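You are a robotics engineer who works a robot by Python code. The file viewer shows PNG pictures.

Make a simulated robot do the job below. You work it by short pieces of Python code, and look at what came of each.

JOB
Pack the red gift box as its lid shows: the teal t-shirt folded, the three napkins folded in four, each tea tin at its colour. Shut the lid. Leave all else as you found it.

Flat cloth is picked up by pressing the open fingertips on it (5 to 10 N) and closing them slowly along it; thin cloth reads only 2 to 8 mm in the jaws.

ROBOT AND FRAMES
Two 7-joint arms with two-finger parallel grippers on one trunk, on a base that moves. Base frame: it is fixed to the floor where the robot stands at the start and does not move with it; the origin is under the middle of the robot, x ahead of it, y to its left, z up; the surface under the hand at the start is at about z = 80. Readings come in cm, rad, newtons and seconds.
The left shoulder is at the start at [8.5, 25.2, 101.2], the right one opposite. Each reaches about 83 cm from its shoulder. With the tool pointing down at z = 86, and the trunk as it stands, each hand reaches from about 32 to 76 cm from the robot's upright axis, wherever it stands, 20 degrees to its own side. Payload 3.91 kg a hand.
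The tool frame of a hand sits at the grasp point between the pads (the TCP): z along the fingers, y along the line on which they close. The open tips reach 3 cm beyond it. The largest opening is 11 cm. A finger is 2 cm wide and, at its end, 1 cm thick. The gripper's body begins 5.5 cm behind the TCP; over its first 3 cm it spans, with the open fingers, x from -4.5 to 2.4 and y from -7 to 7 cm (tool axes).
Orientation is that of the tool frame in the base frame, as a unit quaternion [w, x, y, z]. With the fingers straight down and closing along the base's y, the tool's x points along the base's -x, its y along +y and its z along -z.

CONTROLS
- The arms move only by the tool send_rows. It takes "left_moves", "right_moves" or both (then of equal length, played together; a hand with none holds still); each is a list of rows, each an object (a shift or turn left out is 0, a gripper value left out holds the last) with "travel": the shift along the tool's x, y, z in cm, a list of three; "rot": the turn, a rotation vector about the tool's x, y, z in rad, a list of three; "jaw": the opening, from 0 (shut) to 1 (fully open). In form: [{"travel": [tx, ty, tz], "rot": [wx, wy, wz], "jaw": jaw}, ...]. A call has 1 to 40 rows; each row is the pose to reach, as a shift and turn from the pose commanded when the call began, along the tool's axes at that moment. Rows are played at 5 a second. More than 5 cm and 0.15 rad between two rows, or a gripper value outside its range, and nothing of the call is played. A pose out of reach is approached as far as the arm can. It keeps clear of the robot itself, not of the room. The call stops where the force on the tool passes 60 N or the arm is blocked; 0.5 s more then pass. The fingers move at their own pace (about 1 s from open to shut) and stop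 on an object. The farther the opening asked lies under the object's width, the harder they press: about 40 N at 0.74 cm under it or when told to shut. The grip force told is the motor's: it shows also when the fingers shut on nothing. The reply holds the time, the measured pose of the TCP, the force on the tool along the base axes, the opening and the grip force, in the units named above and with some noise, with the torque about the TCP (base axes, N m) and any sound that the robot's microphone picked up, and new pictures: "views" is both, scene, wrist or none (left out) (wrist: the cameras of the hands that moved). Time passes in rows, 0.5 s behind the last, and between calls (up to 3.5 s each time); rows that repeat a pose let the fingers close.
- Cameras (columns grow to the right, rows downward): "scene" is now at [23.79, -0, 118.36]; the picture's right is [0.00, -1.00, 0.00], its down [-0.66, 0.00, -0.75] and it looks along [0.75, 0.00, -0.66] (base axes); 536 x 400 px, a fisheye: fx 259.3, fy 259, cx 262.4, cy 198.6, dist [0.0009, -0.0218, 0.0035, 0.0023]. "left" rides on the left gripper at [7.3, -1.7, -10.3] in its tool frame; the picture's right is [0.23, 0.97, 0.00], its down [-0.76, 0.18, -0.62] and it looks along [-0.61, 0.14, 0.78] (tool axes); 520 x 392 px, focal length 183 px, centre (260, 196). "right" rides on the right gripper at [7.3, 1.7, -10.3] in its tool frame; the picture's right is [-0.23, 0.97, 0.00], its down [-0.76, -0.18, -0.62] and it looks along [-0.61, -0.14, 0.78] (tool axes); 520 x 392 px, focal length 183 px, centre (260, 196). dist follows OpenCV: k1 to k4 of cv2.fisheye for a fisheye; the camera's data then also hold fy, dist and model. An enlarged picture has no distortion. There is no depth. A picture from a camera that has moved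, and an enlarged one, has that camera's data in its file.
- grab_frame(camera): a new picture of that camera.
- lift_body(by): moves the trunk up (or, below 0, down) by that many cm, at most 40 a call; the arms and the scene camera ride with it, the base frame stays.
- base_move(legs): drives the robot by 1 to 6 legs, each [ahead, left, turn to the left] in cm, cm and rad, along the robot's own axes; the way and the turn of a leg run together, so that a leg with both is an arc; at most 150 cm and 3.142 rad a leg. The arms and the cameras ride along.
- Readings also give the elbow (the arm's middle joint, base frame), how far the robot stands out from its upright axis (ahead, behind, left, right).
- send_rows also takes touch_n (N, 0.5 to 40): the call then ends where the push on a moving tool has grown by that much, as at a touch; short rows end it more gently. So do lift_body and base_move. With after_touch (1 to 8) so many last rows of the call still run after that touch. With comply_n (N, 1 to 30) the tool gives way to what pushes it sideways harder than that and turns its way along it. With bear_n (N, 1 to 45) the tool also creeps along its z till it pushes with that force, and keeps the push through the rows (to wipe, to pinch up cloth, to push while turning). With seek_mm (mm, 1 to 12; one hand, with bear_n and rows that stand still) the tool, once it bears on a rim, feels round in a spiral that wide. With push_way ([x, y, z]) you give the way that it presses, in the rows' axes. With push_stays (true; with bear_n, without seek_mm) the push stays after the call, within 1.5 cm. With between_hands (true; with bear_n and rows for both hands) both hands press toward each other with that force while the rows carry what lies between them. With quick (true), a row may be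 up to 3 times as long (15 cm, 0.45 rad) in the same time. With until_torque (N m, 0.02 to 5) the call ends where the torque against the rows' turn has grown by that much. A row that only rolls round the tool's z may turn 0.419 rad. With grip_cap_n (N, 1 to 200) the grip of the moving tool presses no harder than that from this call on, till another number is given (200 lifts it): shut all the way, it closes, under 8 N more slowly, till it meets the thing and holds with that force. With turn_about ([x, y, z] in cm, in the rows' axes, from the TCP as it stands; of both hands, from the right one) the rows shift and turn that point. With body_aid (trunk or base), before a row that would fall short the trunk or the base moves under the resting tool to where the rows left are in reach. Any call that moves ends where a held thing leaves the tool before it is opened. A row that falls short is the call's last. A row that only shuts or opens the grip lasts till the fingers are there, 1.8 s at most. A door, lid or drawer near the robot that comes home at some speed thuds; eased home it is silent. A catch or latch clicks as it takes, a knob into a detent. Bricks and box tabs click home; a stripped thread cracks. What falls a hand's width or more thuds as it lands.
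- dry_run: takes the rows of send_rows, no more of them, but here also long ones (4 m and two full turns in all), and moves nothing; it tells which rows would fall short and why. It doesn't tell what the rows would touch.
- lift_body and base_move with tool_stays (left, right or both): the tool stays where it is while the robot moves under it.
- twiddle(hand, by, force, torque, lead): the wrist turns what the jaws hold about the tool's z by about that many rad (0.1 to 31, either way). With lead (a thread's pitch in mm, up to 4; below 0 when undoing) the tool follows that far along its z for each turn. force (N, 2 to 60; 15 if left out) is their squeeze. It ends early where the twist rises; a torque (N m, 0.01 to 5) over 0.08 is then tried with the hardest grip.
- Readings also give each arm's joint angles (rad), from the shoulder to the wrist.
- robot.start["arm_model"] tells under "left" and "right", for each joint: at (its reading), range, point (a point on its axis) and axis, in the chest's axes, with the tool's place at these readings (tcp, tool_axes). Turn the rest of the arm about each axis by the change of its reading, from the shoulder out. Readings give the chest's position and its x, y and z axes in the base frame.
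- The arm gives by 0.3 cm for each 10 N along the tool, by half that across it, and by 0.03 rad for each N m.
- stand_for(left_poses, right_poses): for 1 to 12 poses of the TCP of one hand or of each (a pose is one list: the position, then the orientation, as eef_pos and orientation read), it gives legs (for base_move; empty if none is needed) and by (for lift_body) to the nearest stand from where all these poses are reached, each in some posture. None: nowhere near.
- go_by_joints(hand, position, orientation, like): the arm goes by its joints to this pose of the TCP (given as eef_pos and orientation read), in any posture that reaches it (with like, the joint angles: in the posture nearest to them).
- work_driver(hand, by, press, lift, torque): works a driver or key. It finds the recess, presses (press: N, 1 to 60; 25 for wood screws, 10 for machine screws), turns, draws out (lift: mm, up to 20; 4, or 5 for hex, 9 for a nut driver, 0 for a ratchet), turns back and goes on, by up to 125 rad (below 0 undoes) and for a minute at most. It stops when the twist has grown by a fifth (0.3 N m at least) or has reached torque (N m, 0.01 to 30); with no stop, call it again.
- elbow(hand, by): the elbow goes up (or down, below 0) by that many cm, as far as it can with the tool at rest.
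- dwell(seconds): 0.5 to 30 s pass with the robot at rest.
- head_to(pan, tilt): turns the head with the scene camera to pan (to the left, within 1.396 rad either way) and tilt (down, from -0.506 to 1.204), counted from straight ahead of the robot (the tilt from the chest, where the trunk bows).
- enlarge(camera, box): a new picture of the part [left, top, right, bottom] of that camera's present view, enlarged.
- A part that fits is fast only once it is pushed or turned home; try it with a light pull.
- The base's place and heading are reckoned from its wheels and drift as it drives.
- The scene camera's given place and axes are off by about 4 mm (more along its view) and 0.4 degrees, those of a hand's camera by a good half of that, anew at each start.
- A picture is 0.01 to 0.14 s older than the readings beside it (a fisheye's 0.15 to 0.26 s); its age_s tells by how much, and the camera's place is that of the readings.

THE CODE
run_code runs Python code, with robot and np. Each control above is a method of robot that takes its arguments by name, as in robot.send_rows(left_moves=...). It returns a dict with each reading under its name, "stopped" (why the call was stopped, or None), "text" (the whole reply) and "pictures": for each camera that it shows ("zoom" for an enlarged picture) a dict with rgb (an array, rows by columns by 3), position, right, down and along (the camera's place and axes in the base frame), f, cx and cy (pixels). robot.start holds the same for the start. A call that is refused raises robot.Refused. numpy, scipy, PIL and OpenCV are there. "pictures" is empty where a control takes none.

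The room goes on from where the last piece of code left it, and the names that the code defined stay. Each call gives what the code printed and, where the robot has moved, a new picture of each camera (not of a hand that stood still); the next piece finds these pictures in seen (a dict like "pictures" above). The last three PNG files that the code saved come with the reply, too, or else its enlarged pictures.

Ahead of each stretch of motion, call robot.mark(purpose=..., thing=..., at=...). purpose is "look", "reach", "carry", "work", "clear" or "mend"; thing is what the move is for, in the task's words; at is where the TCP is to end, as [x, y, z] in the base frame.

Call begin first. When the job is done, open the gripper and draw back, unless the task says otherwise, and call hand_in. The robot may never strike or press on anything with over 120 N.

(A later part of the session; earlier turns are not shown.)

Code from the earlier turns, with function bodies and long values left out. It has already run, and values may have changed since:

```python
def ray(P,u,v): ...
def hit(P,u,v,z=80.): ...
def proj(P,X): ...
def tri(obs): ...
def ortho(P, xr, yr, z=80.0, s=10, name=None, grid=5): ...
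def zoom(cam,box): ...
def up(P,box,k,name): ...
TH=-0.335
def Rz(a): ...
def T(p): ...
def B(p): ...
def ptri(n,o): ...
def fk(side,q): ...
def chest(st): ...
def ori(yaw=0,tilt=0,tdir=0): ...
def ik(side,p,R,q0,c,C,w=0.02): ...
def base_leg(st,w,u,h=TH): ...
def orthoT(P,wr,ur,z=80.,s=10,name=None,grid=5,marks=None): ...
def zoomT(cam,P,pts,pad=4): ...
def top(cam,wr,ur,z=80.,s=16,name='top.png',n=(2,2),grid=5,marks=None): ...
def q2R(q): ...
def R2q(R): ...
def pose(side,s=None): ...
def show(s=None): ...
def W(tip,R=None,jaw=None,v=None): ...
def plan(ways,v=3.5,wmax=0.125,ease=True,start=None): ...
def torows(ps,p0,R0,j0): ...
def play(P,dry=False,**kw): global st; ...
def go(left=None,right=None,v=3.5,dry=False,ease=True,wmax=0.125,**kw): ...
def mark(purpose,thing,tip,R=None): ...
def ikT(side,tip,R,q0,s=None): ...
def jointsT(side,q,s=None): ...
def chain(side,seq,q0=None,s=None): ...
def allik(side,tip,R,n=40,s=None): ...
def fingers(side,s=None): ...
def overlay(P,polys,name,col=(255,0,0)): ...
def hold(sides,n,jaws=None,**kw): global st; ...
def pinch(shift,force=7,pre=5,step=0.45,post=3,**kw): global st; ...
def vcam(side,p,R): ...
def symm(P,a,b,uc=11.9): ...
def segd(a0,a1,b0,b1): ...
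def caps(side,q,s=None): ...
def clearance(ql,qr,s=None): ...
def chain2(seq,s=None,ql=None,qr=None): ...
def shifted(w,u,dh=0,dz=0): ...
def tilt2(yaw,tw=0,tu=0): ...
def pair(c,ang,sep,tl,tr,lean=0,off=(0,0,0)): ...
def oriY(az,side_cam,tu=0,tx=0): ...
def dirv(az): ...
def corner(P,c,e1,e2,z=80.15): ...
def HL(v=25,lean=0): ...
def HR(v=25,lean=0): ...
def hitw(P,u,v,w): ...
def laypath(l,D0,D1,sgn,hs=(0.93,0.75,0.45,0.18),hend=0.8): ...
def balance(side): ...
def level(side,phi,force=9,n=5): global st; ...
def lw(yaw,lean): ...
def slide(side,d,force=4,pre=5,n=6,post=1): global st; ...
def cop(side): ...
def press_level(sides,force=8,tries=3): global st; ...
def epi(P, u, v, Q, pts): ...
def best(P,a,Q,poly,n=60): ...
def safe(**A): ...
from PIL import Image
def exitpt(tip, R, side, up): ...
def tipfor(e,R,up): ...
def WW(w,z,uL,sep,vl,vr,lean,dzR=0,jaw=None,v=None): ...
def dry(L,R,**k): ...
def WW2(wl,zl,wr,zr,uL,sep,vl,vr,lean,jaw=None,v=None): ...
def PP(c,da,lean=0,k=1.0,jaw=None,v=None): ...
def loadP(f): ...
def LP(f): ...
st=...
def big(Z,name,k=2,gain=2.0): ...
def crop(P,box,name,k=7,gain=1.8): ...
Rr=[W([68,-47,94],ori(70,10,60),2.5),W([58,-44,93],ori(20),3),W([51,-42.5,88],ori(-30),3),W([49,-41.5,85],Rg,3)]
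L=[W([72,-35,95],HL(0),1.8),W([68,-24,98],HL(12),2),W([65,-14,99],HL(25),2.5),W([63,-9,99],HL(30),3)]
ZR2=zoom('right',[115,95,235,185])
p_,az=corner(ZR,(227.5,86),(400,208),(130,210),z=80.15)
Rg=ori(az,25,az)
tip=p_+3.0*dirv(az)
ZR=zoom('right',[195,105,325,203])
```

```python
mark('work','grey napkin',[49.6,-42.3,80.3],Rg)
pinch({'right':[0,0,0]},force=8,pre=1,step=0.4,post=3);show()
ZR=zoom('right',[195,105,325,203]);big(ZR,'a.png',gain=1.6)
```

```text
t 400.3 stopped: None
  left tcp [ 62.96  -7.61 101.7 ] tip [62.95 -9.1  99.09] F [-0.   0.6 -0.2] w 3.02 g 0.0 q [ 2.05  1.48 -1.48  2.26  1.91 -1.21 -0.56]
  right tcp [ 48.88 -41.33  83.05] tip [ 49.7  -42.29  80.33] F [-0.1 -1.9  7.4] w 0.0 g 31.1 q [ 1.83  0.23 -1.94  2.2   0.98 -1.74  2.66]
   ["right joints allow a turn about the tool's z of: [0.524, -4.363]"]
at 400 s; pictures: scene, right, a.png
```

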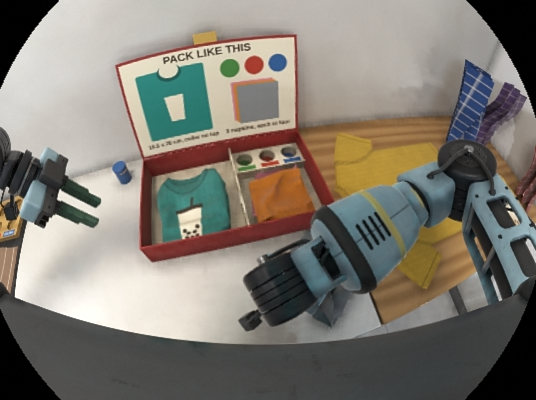

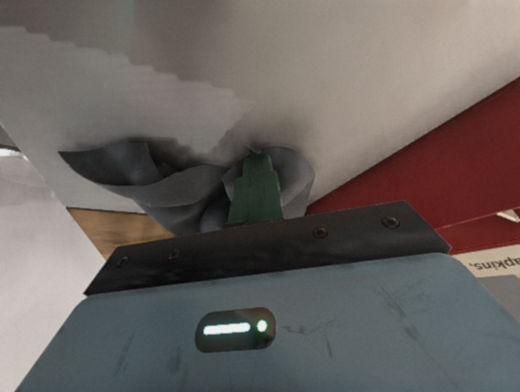

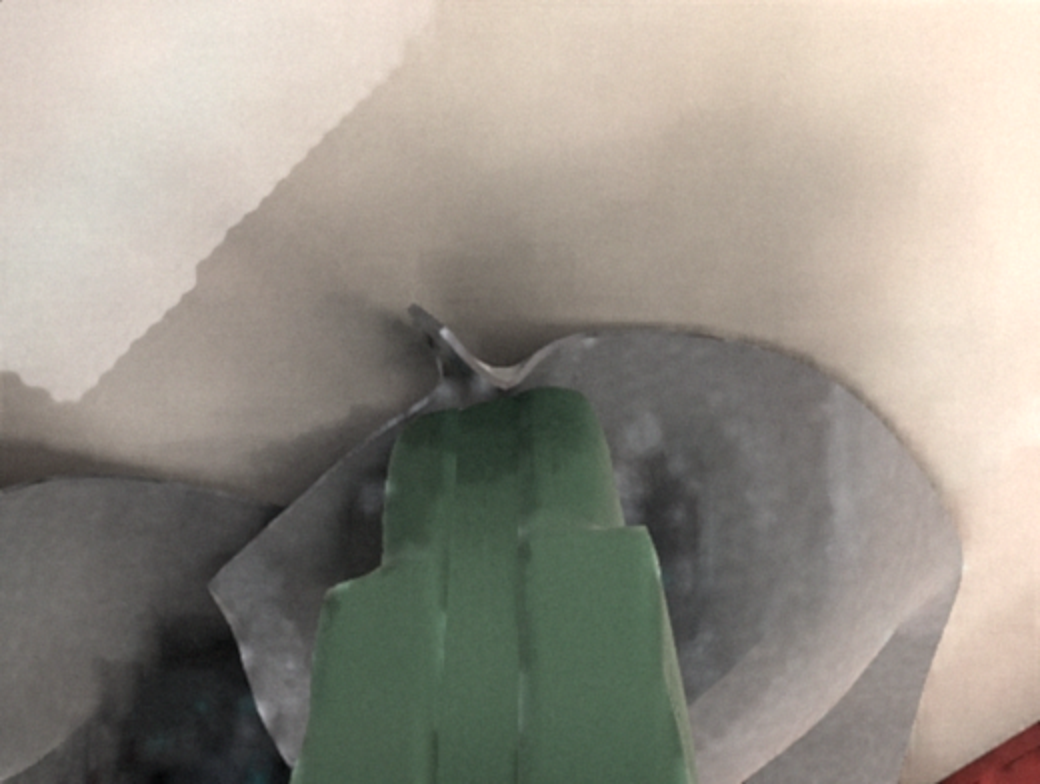

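```python
Rg0=ori(az)
mark('mend','grey napkin',[48.9,-41.4,83],Rg0)
safe(right=[W([49.4,-41.95,81.6],ori(az,22,az),0.,v=0.9),W([48.9,-41.4,83.0],Rg0,2.6)],v=1.5);show()
ZR=zoom('right',[195,95,325,193]);big(ZR,'a.png',gain=1.6)
PsR=top('right',(42,56),(-49,-35),z=80.2,s=45,grid=1,n=(1,1))
```

```text
t 402.1 stopped: None
  left tcp [ 63.    -7.61 101.7 ] tip [63.   -9.1  99.09] F [-0.1  0.6 -0.2] w 3.02 g 0.1 q [ 2.05  1.48 -1.48  2.26  1.91 -1.21 -0.56]
  right tcp [ 48.91 -41.51  85.7 ] tip [ 48.9 -41.5  82.7] F [ 0.4 -0.4 -0.6] w 2.59 g 0.2 q [ 1.8   0.47 -1.71  2.19  1.28 -1.49  2.36]
   ["right joints allow a turn about the tool's z of: [0.873, -5.411]"]
at 402 s; pictures: scene, right, a.png, top.png
```

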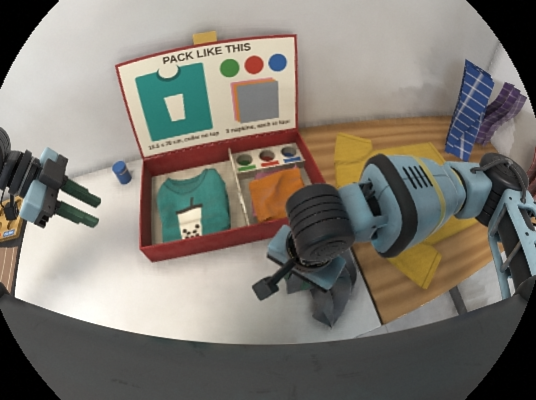

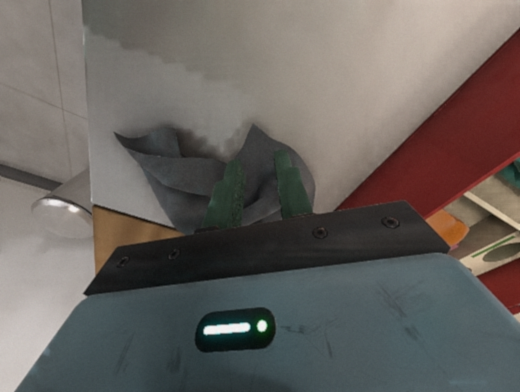

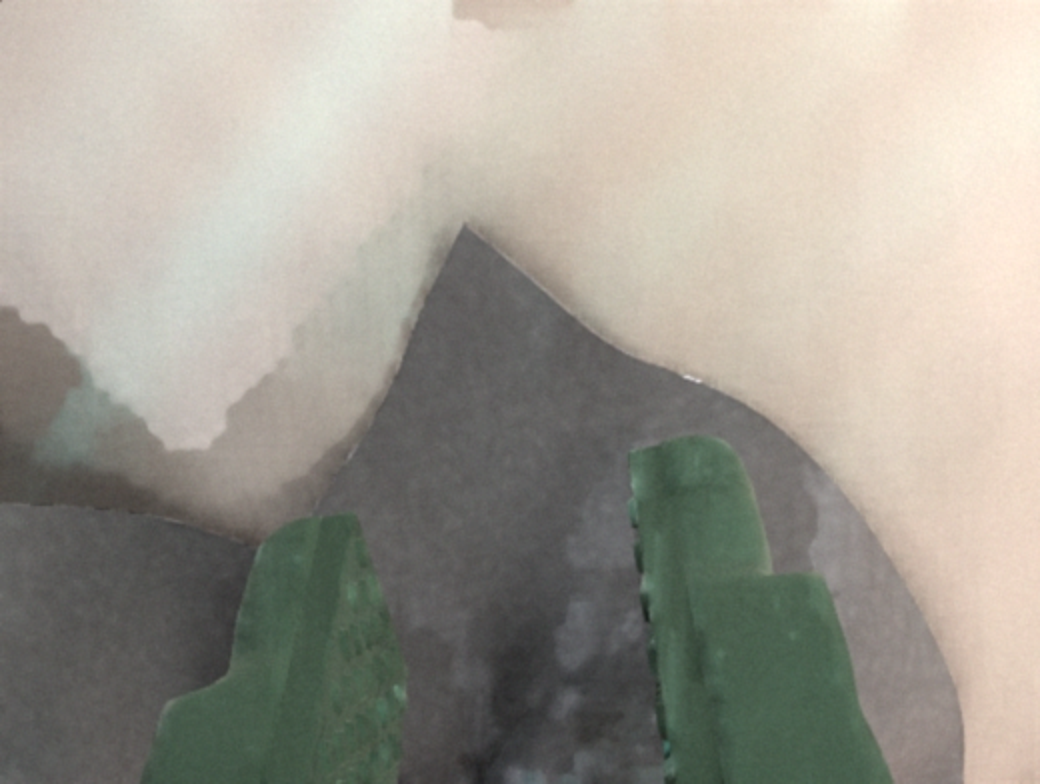

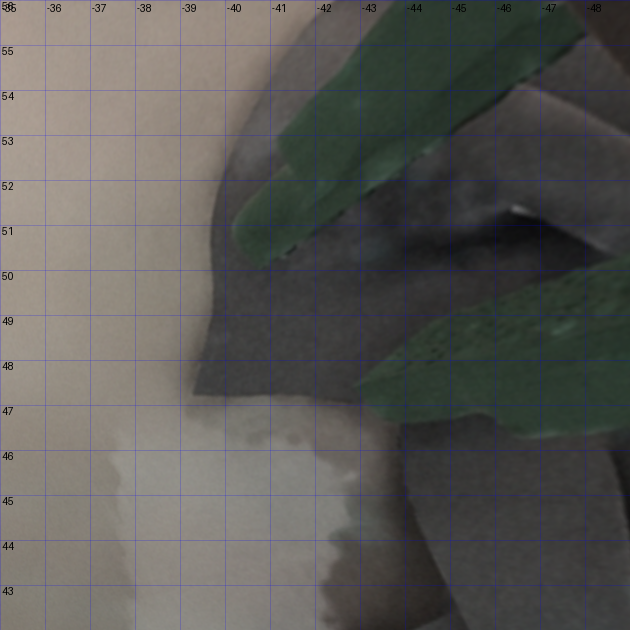

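```python
az=-48;Rg0=ori(az);tip=np.array([47.35,-39.5,80.6])+2.8*dirv(az);print(tip)
mark('mend','grey napkin',[tip[0],tip[1],80.0],Rg0)
if safe(right=[W(tip,Rg0,3.2)],v=1.0):
    press_level(['right'],force=8);show()
    y,f=cop('right')
    ZR=zoom('right',[195,105,325,203]);big(ZR,'b.png',gain=1.6)
    if abs(y)<1.4:
        pinch({'right':[0,0,0]},force=8,pre=1,step=0.4,post=3);show()
ZR=zoom('right',[195,105,325,203]);big(ZR,'a.png',gain=1.6)
```

```text
[ 49.22 -41.58  80.6 ]
  right load 7.1 N at y -2.60 of 2.1 z [-0.   -0.01 -1.  ]
  right load 9.5 N at y -1.64 of 2.1 z [-0.01 -0.01 -1.  ]
  right load 9.4 N at y -1.38 of 2.1 z [-0.01 -0.01 -1.  ]
t 408.0 stopped: None
  left tcp [ 62.97  -7.59 101.71] tip [62.96 -9.08 99.1 ] F [ 0.3  0.7 -0.1] w 3.02 g 0.0 q [ 2.04  1.48 -1.49  2.26  1.91 -1.21 -0.56]
  right tcp [ 49.24 -41.49  82.85] tip [ 49.19 -41.54  79.85] F [-0.5  0.2  9. ] w 3.2 g 0.0 q [ 1.77  0.44 -1.76  2.13  1.23 -1.46  2.3 ]
   ["right joints allow a turn about the tool's z of: [0.873, -5.411]"]
at 408 s; pictures: scene, right, b.png, a.png
```

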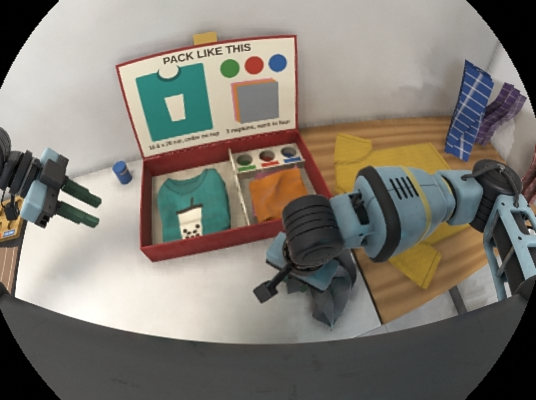

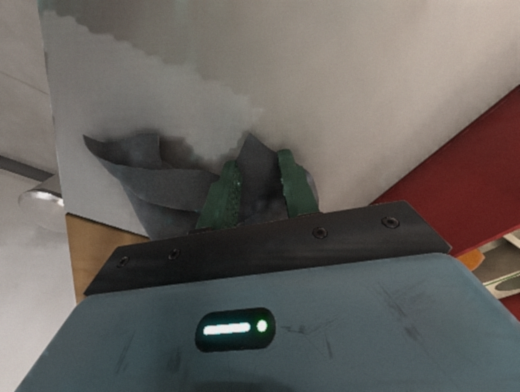

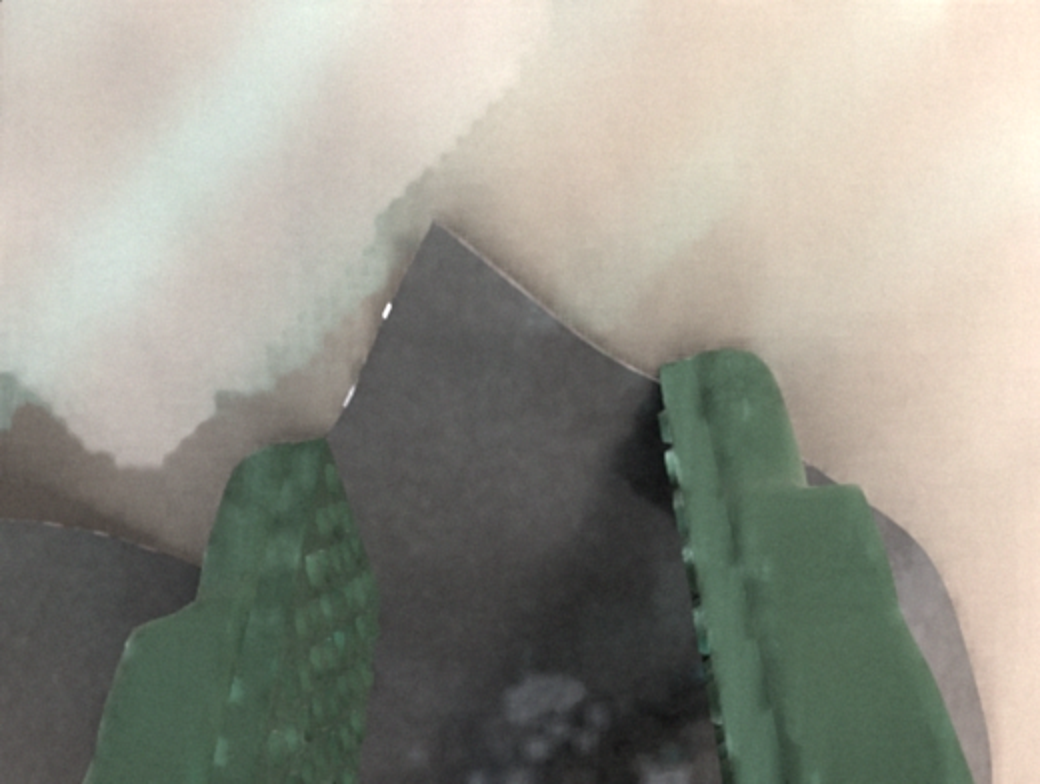

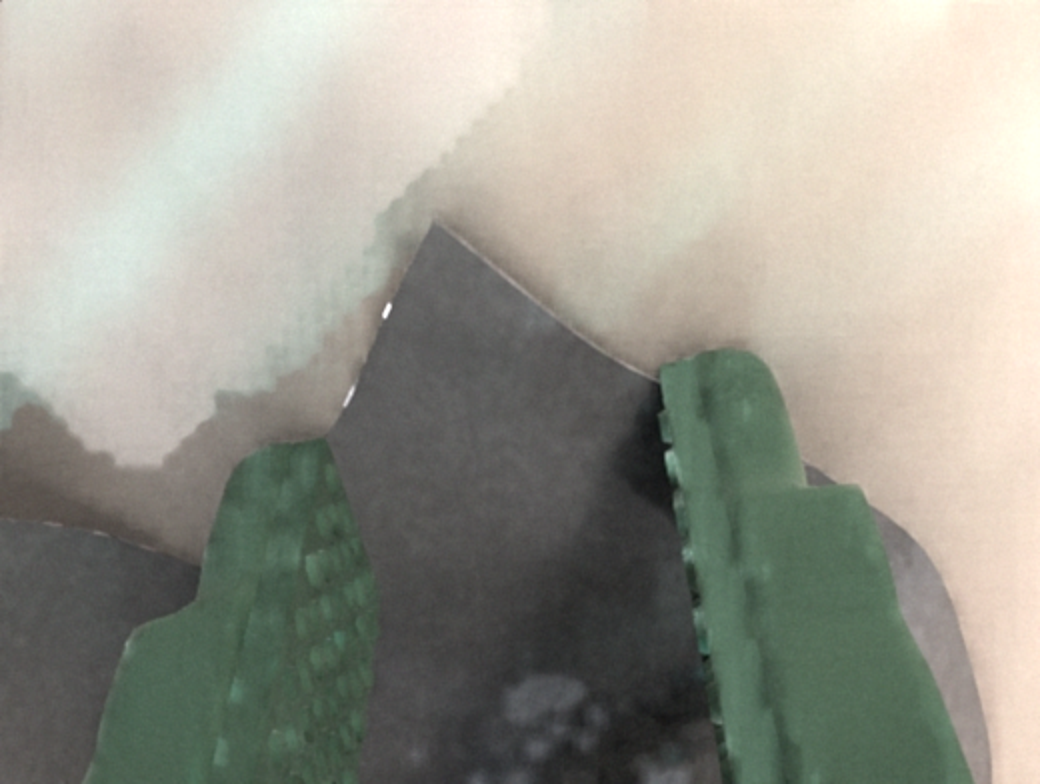

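```python
y=balance('right')
for k in range(2):
    if abs(y)<1.1: break
    y=level('right',-np.sign(y)*0.012,force=9,n=4)
if abs(y)<1.5:
    pinch({'right':[0,0,0]},force=9,pre=1,step=0.4,post=3);show()
ZR=zoom('right',[195,105,325,203]);big(ZR,'a.png',gain=1.6)
```

```text
right F tool [ 0.5 -0.4 -9. ] M [-13.   4.  -2.] centre of pressure x 0.32 y 1.55 finger at +-2.1 tool z [-0.02 -0.02 -1.  ]
right F tool [-0.3 -0.8 -6.9] M [11.  1. -0.] centre of pressure x 0.33 y -1.31 finger at +-2.1 tool z [-0.01 -0.01 -1.  ]
right F tool [ 0.6 -0.3 -9.2] M [-7.  4. -2.] centre of pressure x 0.20 y 0.85 finger at +-2.1 tool z [-0.02 -0.02 -1.  ]
t 414.5 stopped: None
  left tcp [ 62.96  -7.6  101.71] tip [62.95 -9.09 99.1 ] F [0.1 0.6 0. ] w 3.02 g 0.0 q [ 2.04  1.48 -1.49  2.26  1.91 -1.21 -0.56]
  right tcp [ 49.22 -41.52  82.84] tip [ 49.16 -41.57  79.84] F [-0.6 -1.1  9.5] w 0.18 g 39.6 q [ 1.76  0.44 -1.76  2.13  1.24 -1.47  2.3 ]
   ["right joints allow a turn about the tool's z of: [0.873, -5.411]"]
at 415 s; pictures: scene, right, a.png
```

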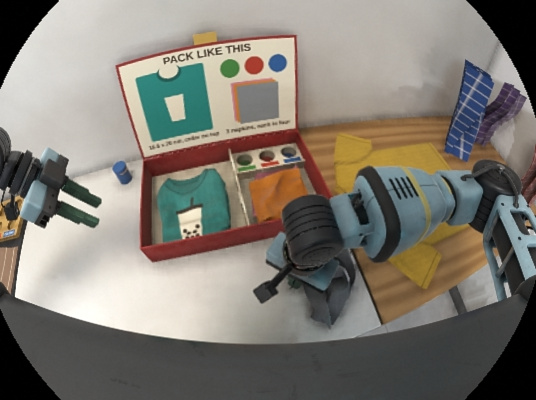

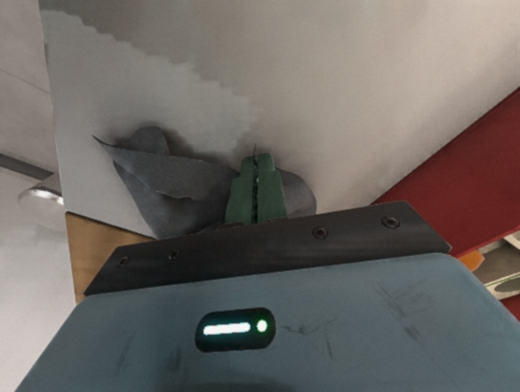

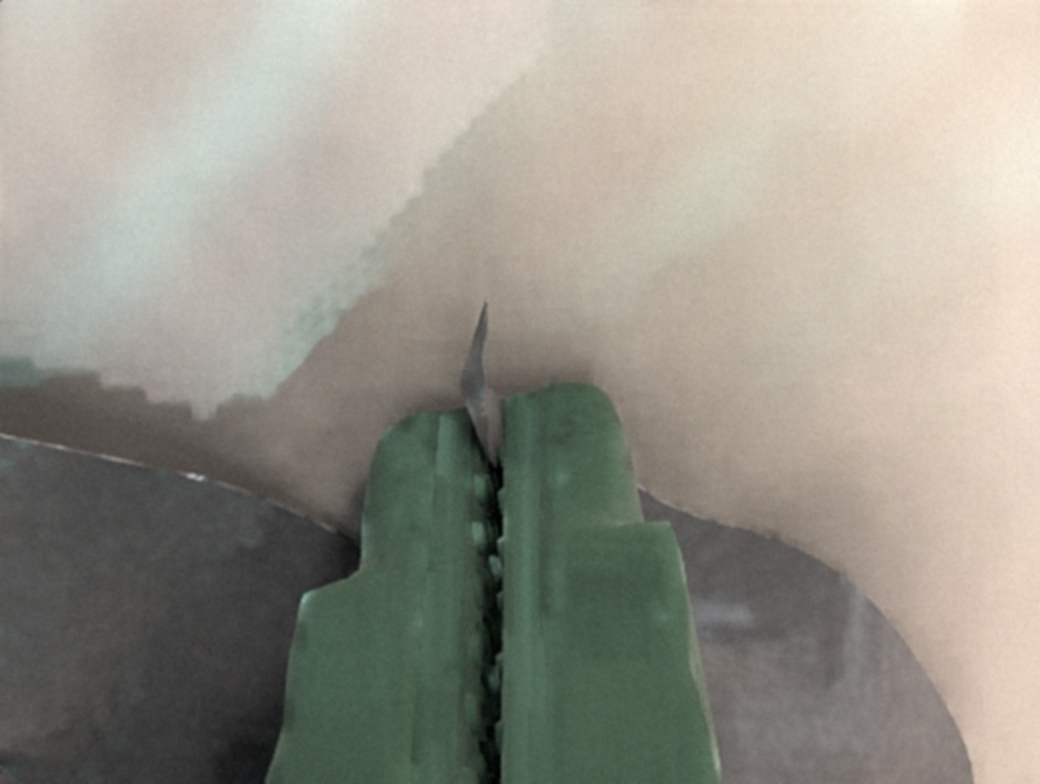

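```python
Rr=[W([49.3,-41.8,83],ori(-48),v=1.2),W([50,-43,92],ori(-30)),W([51,-43,104],ori(10)),W([52,-41.5,116],ori(50))]
mark('carry','grey napkin',Rr[-1]['tip'],Rr[-1]['R'])
safe(right=Rr,v=2.8);show()
Z=zoom('scene',[230,60,440,330])
```

```text
t 418.9 stopped: None
  left tcp [ 63.    -7.62 101.7 ] tip [62.99 -9.11 99.09] F [0.1 0.3 0. ] w 3.02 g 0.1 q [ 2.05  1.48 -1.48  2.26  1.91 -1.21 -0.56]
  right tcp [ 52.   -41.52 118.65] tip [ 51.99 -41.52 115.65] F [ 0.1 -0.4 -0.9] w 0.18 g 39.7 q [ 2.49  0.41 -1.39  1.88  2.12 -1.78  0.43]
   ["right joints allow a turn about the tool's z of: [1.222, -3.491]"]
at 419 s; pictures: scene, right, 779_zoom.png
```

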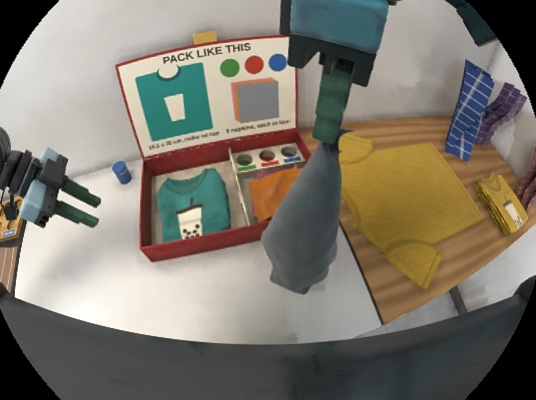

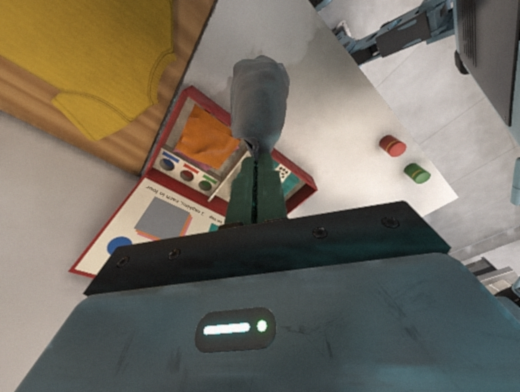

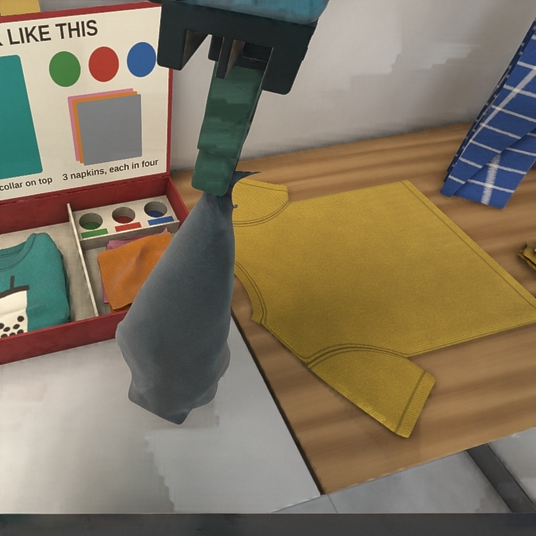

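```python
ZR=zoom('right',[200,45,330,165]);big(ZR,'a.png',gain=1.7)
PL=robot.grab_frame(camera='left')['pictures']['left'];Image.fromarray(PL['rgb']).resize((1040,784)).save('b.png')
Z=zoom('scene',[250,180,370,300]);big(Z,'c.png',gain=1.7)
```

```text
at 423 s; pictures: a.png, b.png, c.png
```

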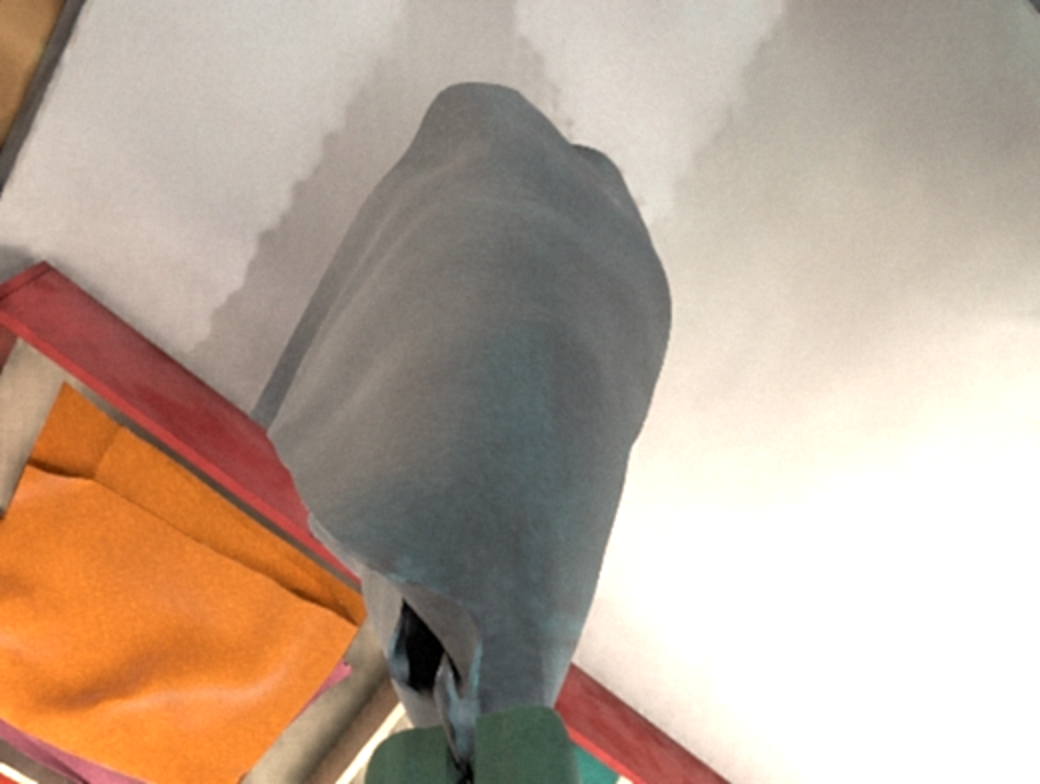

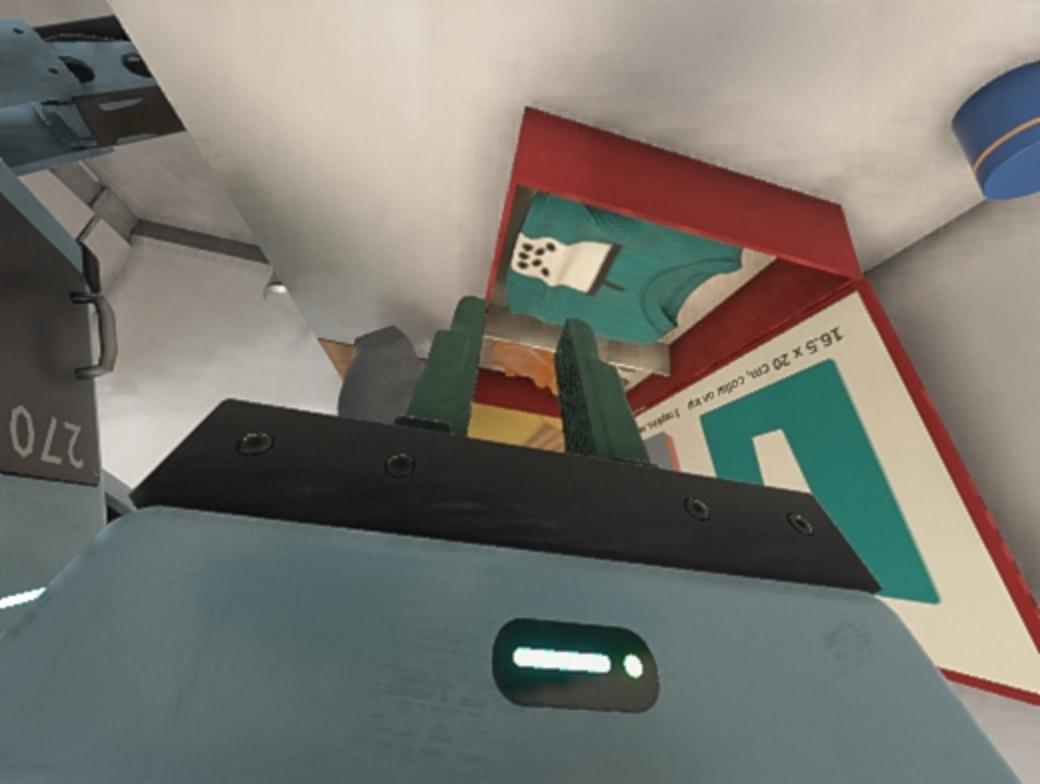

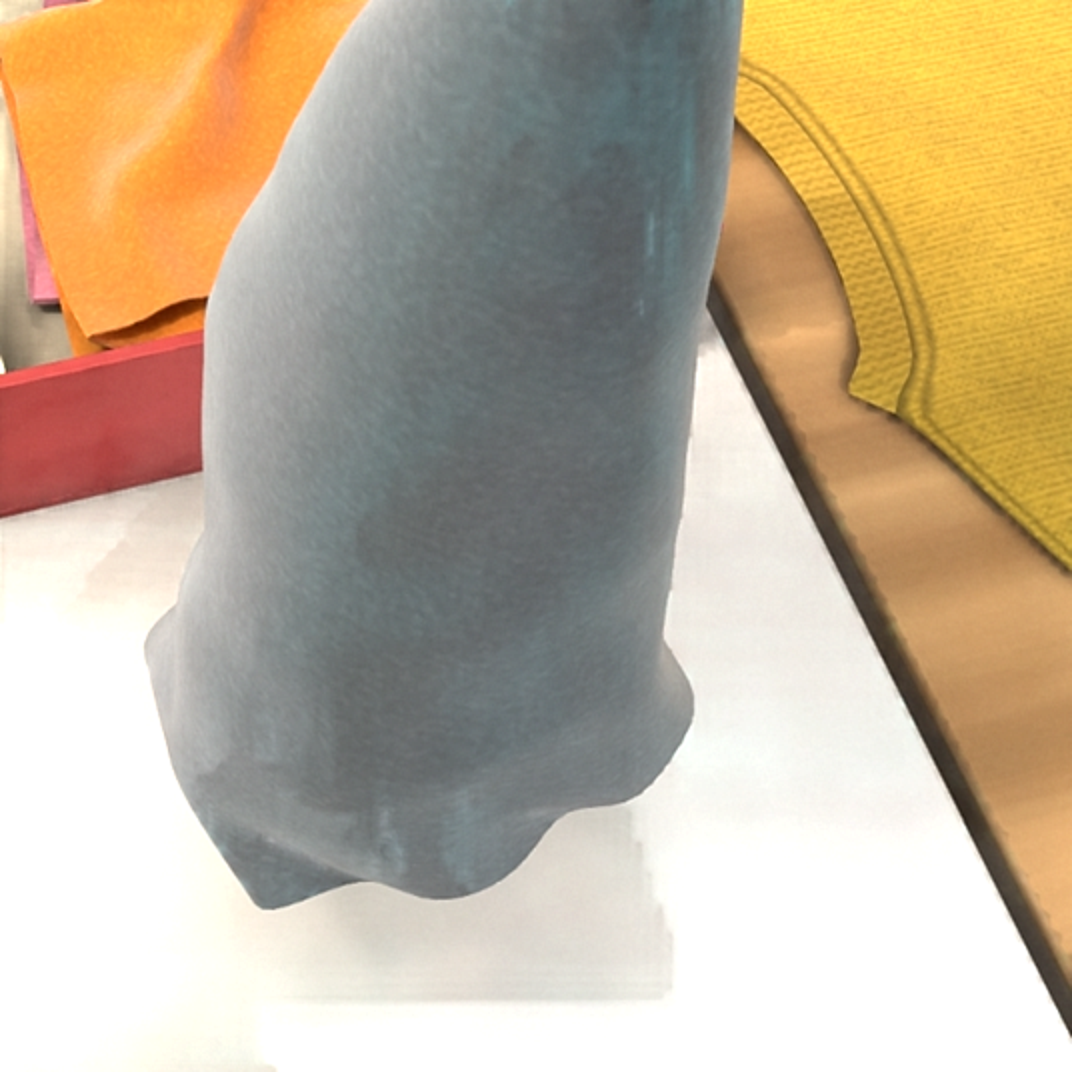

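```python
mark('carry','grey napkin',[55,-12,115.6],ori(65))
leg=base_leg(st,19,-5.6,TH);print(leg)
st=robot.base_move(legs=[leg]);show();print(st['robot x, y, heading'],T([*st['robot x, y, heading'][:2],0]))
for yaw in (100,120,140):
    print(yaw,dry([W([66,30,98],HL(55),3),W([68,25,95],ori(-100,75,-100),4)],[W([60,-6,116],ori((65+yaw)/2)),W([63,0,116],ori(yaw))]))
```

```text
[-2.016820536144396, 19.852420722149066, 0.26799999999999996]
t 425.7 stopped: None
  left tcp [ 56.8   23.16 101.67] tip [57.2  21.72 99.07] F [-0.1  0.5 -0.1] w 3.02 g 0.0 q [ 2.04  1.48 -1.48  2.25  1.92 -1.21 -0.56]
  right tcp [ 55.49 -12.46 118.68] tip [ 55.48 -12.46 115.68] F [ 0.5 -0.5 -0.8] w 0.18 g 40.3 q [ 2.49  0.41 -1.38  1.87  2.12 -1.78  0.43]
[15.77, -12.38, -0.328] [18.96 -6.51  0.  ]
100 (10, ['every row is in reach'])
120 (10, ['every row is in reach'])
140 (13, ['every row is in reach'])
at 426 s; pictures: scene, right, left
```

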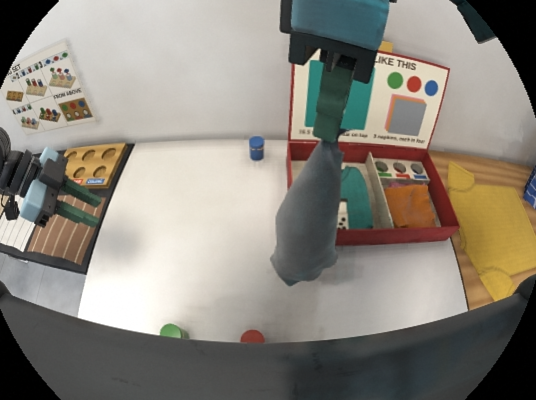

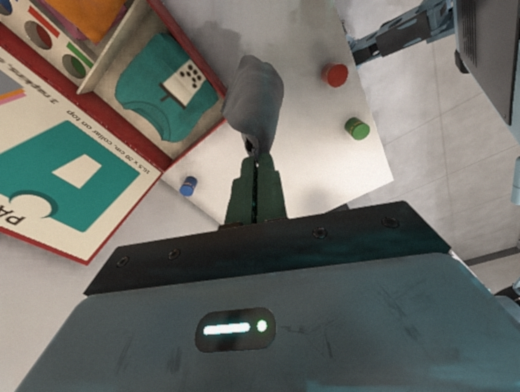

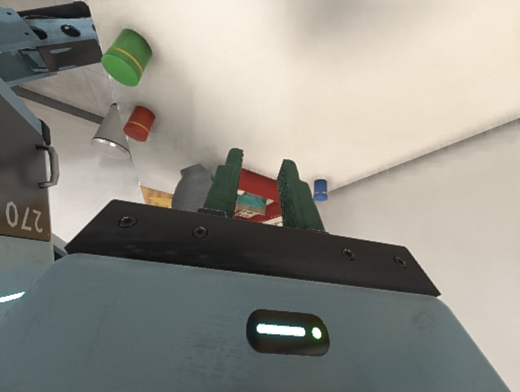

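```python
Lw=[W([63,24,98],HL(55),3),W([68,21,96],ori(-104,76,-104),4)];Rr=[W([57,-4,116.5],ori(100)),W([62,2,117],ori(140))]
mark('reach','grey napkin',Lw[-1]['tip'],Lw[-1]['R'])
safe(left=Lw,right=Rr,v=2.2,wmax=0.1);show()
st=robot.dwell(seconds=0.5) if False else st
PL=robot.grab_frame(camera='left')['pictures']['left']
ZL=zoomT('left',PL,[[54,2,84],[70,2,104],[54,2,104],[70,2,84]],pad=8);big(ZL,'a.png',gain=1.5)
PS=robot.grab_frame(camera='scene')['pictures']['scene']
ZS=zoomT('scene',PS,[[62,10,84],[62,-6,84],[62,10,105],[62,-6,105],[56,2,84]],pad=8);big(ZS,'b.png',gain=1.5)
```

```text
t 430.0 stopped: None
  left tcp [68.63 23.82 96.77] tip [67.93 20.99 96.05] F [ 0.1  0.1 -0.4] w 4.03 g 0.0 q [ 1.62  1.01 -1.36  1.24  2.74 -1.55 -1.76]
  right tcp [ 61.99   2.01 120.02] tip [ 62.     2.01 117.02] F [ 0.4 -0.2 -0.8] w 0.18 g 39.7 q [ 2.48 -0.06 -1.42  1.24  1.98 -1.83 -1.05]
   ["left joints allow a turn about the tool's z of: [1.396, -4.712]", "right joints allow a turn about the tool's z of: [2.618, -1.92]"]
at 430 s; pictures: scene, right, left, a.png, b.png
```

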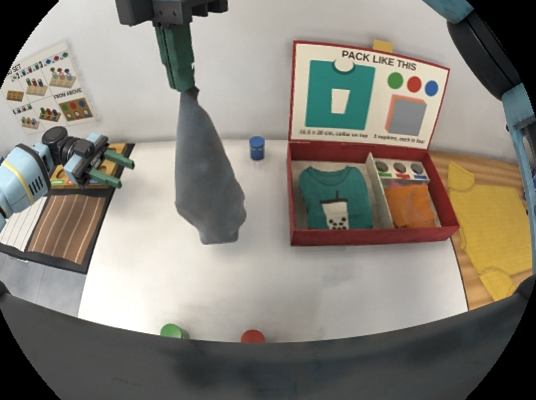

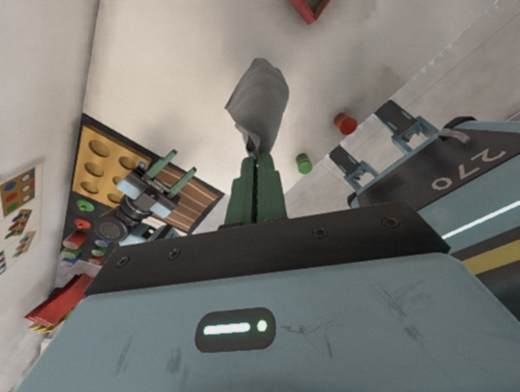

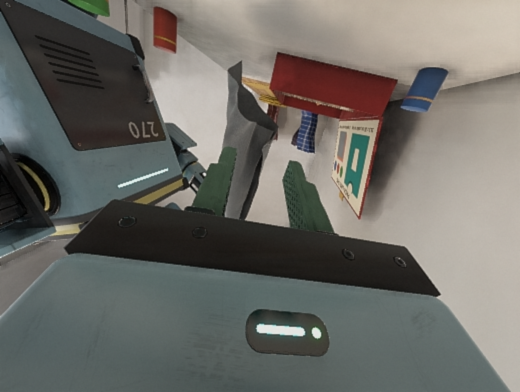

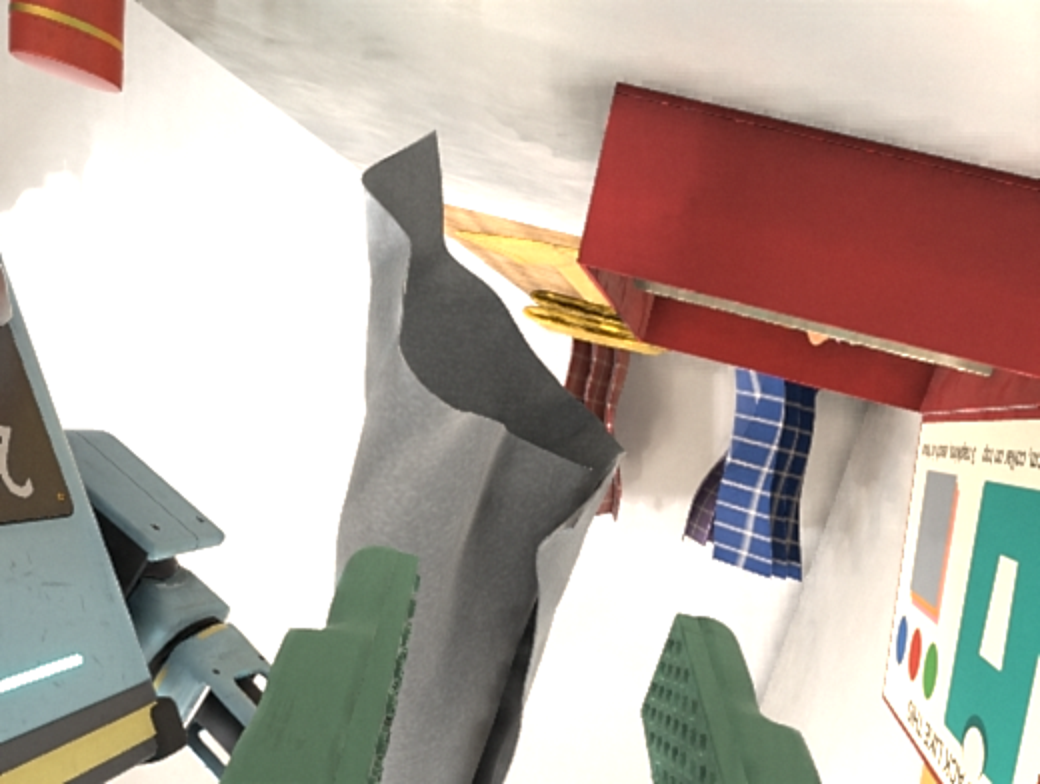

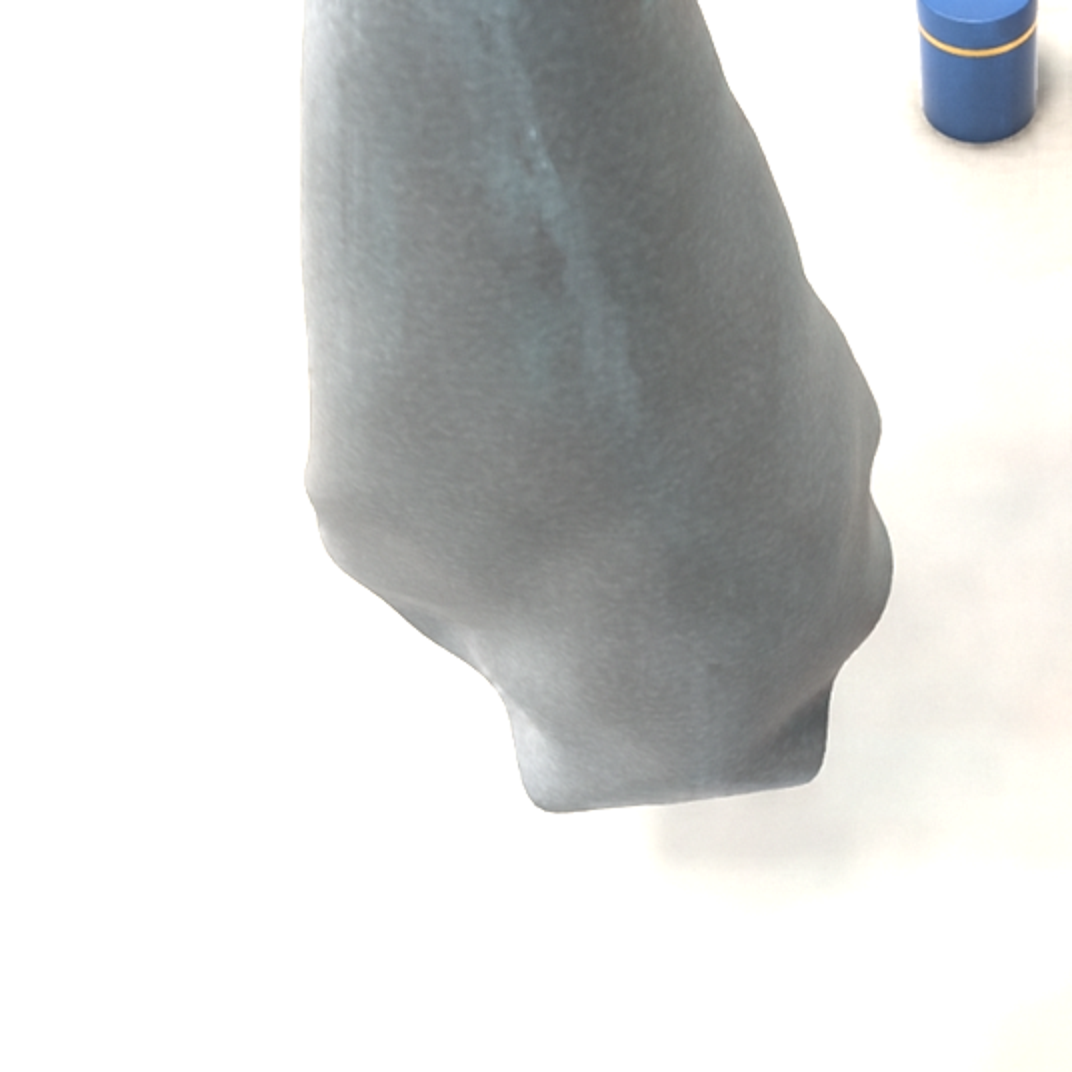

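```python
ZL=zoom('left',[232,100,302,160]);big(ZL,'a.png',gain=1.6)
ZL2=zoom('left',[205,50,335,225]);big(ZL2,'c.png',gain=1.6)
ZR=zoom('right',[205,50,305,165]);big(ZR,'b.png',gain=1.6)
```

```text
at 433 s; pictures: a.png, c.png, b.png
```

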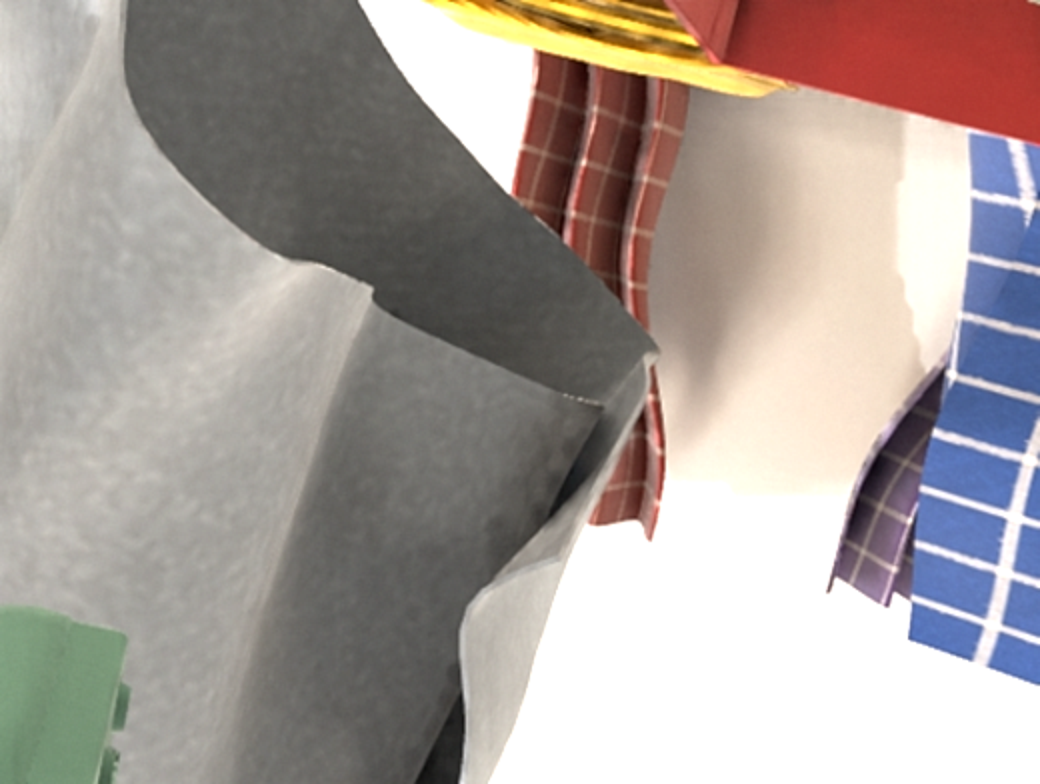

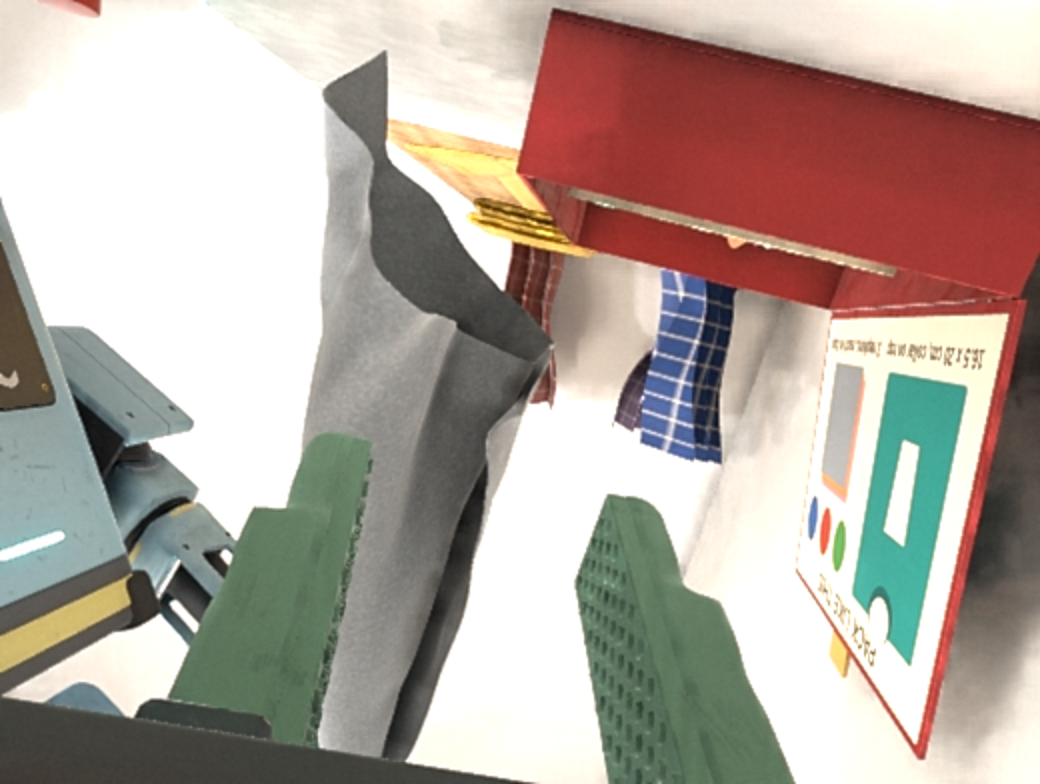

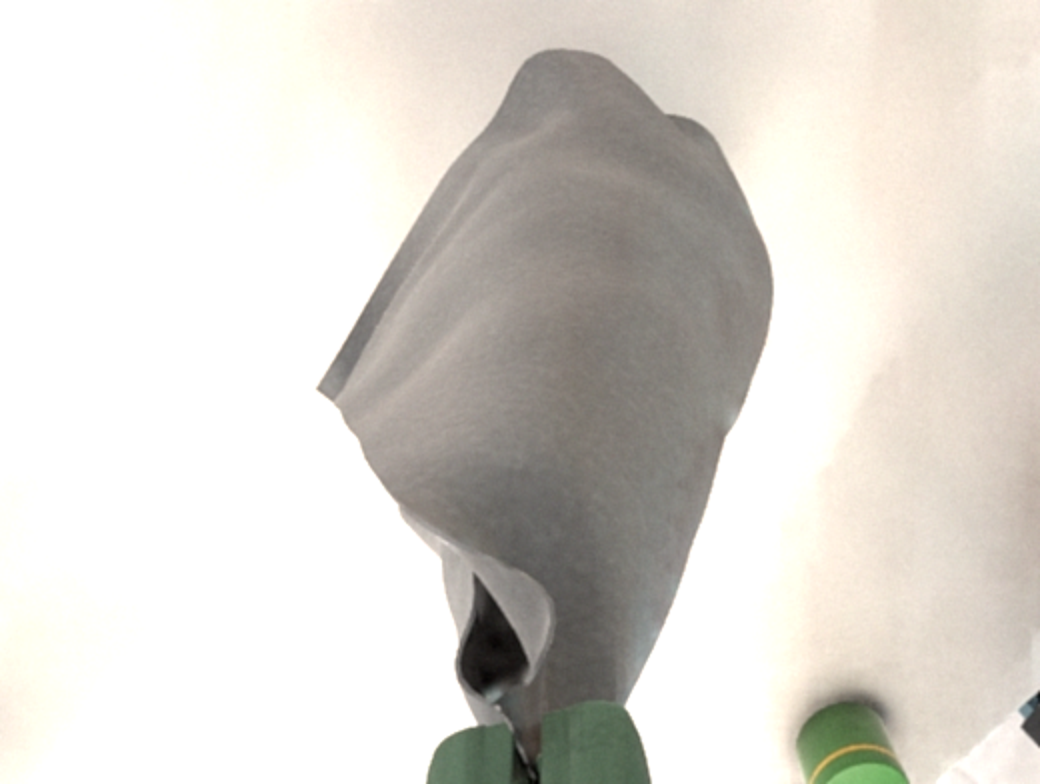

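```python
def shiftP(P,d):
    Q=dict(P);Q['position']=np.array(P['position'])+B(d);return Q
ZRs=shiftP(ZR,[0.8,1.1,0])
g4=ptri('G4',[(ZL,655/2,355/2),(ZRs,318/2,388/2)])
k1=ptri('kink',[(ZL,465/2,610/2),(ZRs,400/2,505/2)])
def ray(P,u,v):
    a=np.array(P['position']);b=hit(P,u,v,a[2]+ (1 if hit(P,u,v,a[2]+1)[0]==hit(P,u,v,a[2]+1)[0] else 1));d=np.array(P['along'])+np.array(P['right'])*(u-P['cx'])/P['f']+np.array(P['down'])*(v-P['cy'])/P['f'];return T(a),T(d/np.linalg.norm(d))
for nm,uv in [('G4',(655,355)),('G2',(602,405)),('kink',(465,610)),('mid',(555,515)),('ridge',(373,290)),('edge',(462,780))]:
    o,d=ray(ZL,uv[0]/2,uv[1]/2);print(nm,[ (o+d*(u_-o[1])/d[1]).round(1) for u_ in (2,5,8)])
for nm,uv in [('G4',(318,388)),('a',(362,445)),('b',(400,505)),('c',(445,545)),('d',(550,600)),('be1',(400,245)),('be2',(480,140)),('be3',(560,50))]:
    o,d=ray(ZRs,uv[0]/2,uv[1]/2);print(nm,[ (o+d*(z_-o[2])/d[2]).round(1) for z_ in (90,94,98,104)])
```

```text
G4 [67.4  7.6 93.3] [[5.4, 1.0], [1.7, 1.6]]
kink [65.1  7.6 96.6] [[-32.9, -3.5], [-10.9, -11.5]]
Traceback (most recent call last):
  File "code3", line 16, in hit
    d=ray(P,u,v); p=np.array(P['position']); return p+d*(z-p[2])/d[2]
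  File "code179", line 7, in ray
    a=np.array(P['position']);b=hit(P,u,v,a[2]+ (1 if hit(P,u,v,a[2]+1)[0]==hit(P,u,v,a[2]+1)[0] else 1));d=np.array(P['along'])+np.array(P['right'])*(u-P['cx'])/P['f']+np.array(P['down'])*(v-P['cy'])/P['f'];return T(a),T(d/np.linalg.norm(d))
                                                      ~~~^^^^^^^^^^^^^^
  File "code3", line 16, in hit
    d=ray(P,u,v); p=np.array(P['position']); return p+d*(z-p[2])/d[2]
  File "code179", line 7, in ray
    a=np.array(P['position']);b=hit(P,u,v,a[2]+ (1 if hit(P,u,v,a[2]+1)[0]==hit(P,u,v,a[2]+1)[0] else 1));d=np.array(P['along'])+np.array(P['right'])*(u-P['cx'])/P['f']+np.array(P['down'])*(v-P['cy'])/P['f'];return T(a),T(d/np.linalg.norm(d))
                                                      ~~~^^^^^^^^^^^^^^
RecursionError: maximum recursion depth exceeded
at 433 s; pictures: none, as the robot has not moved
```

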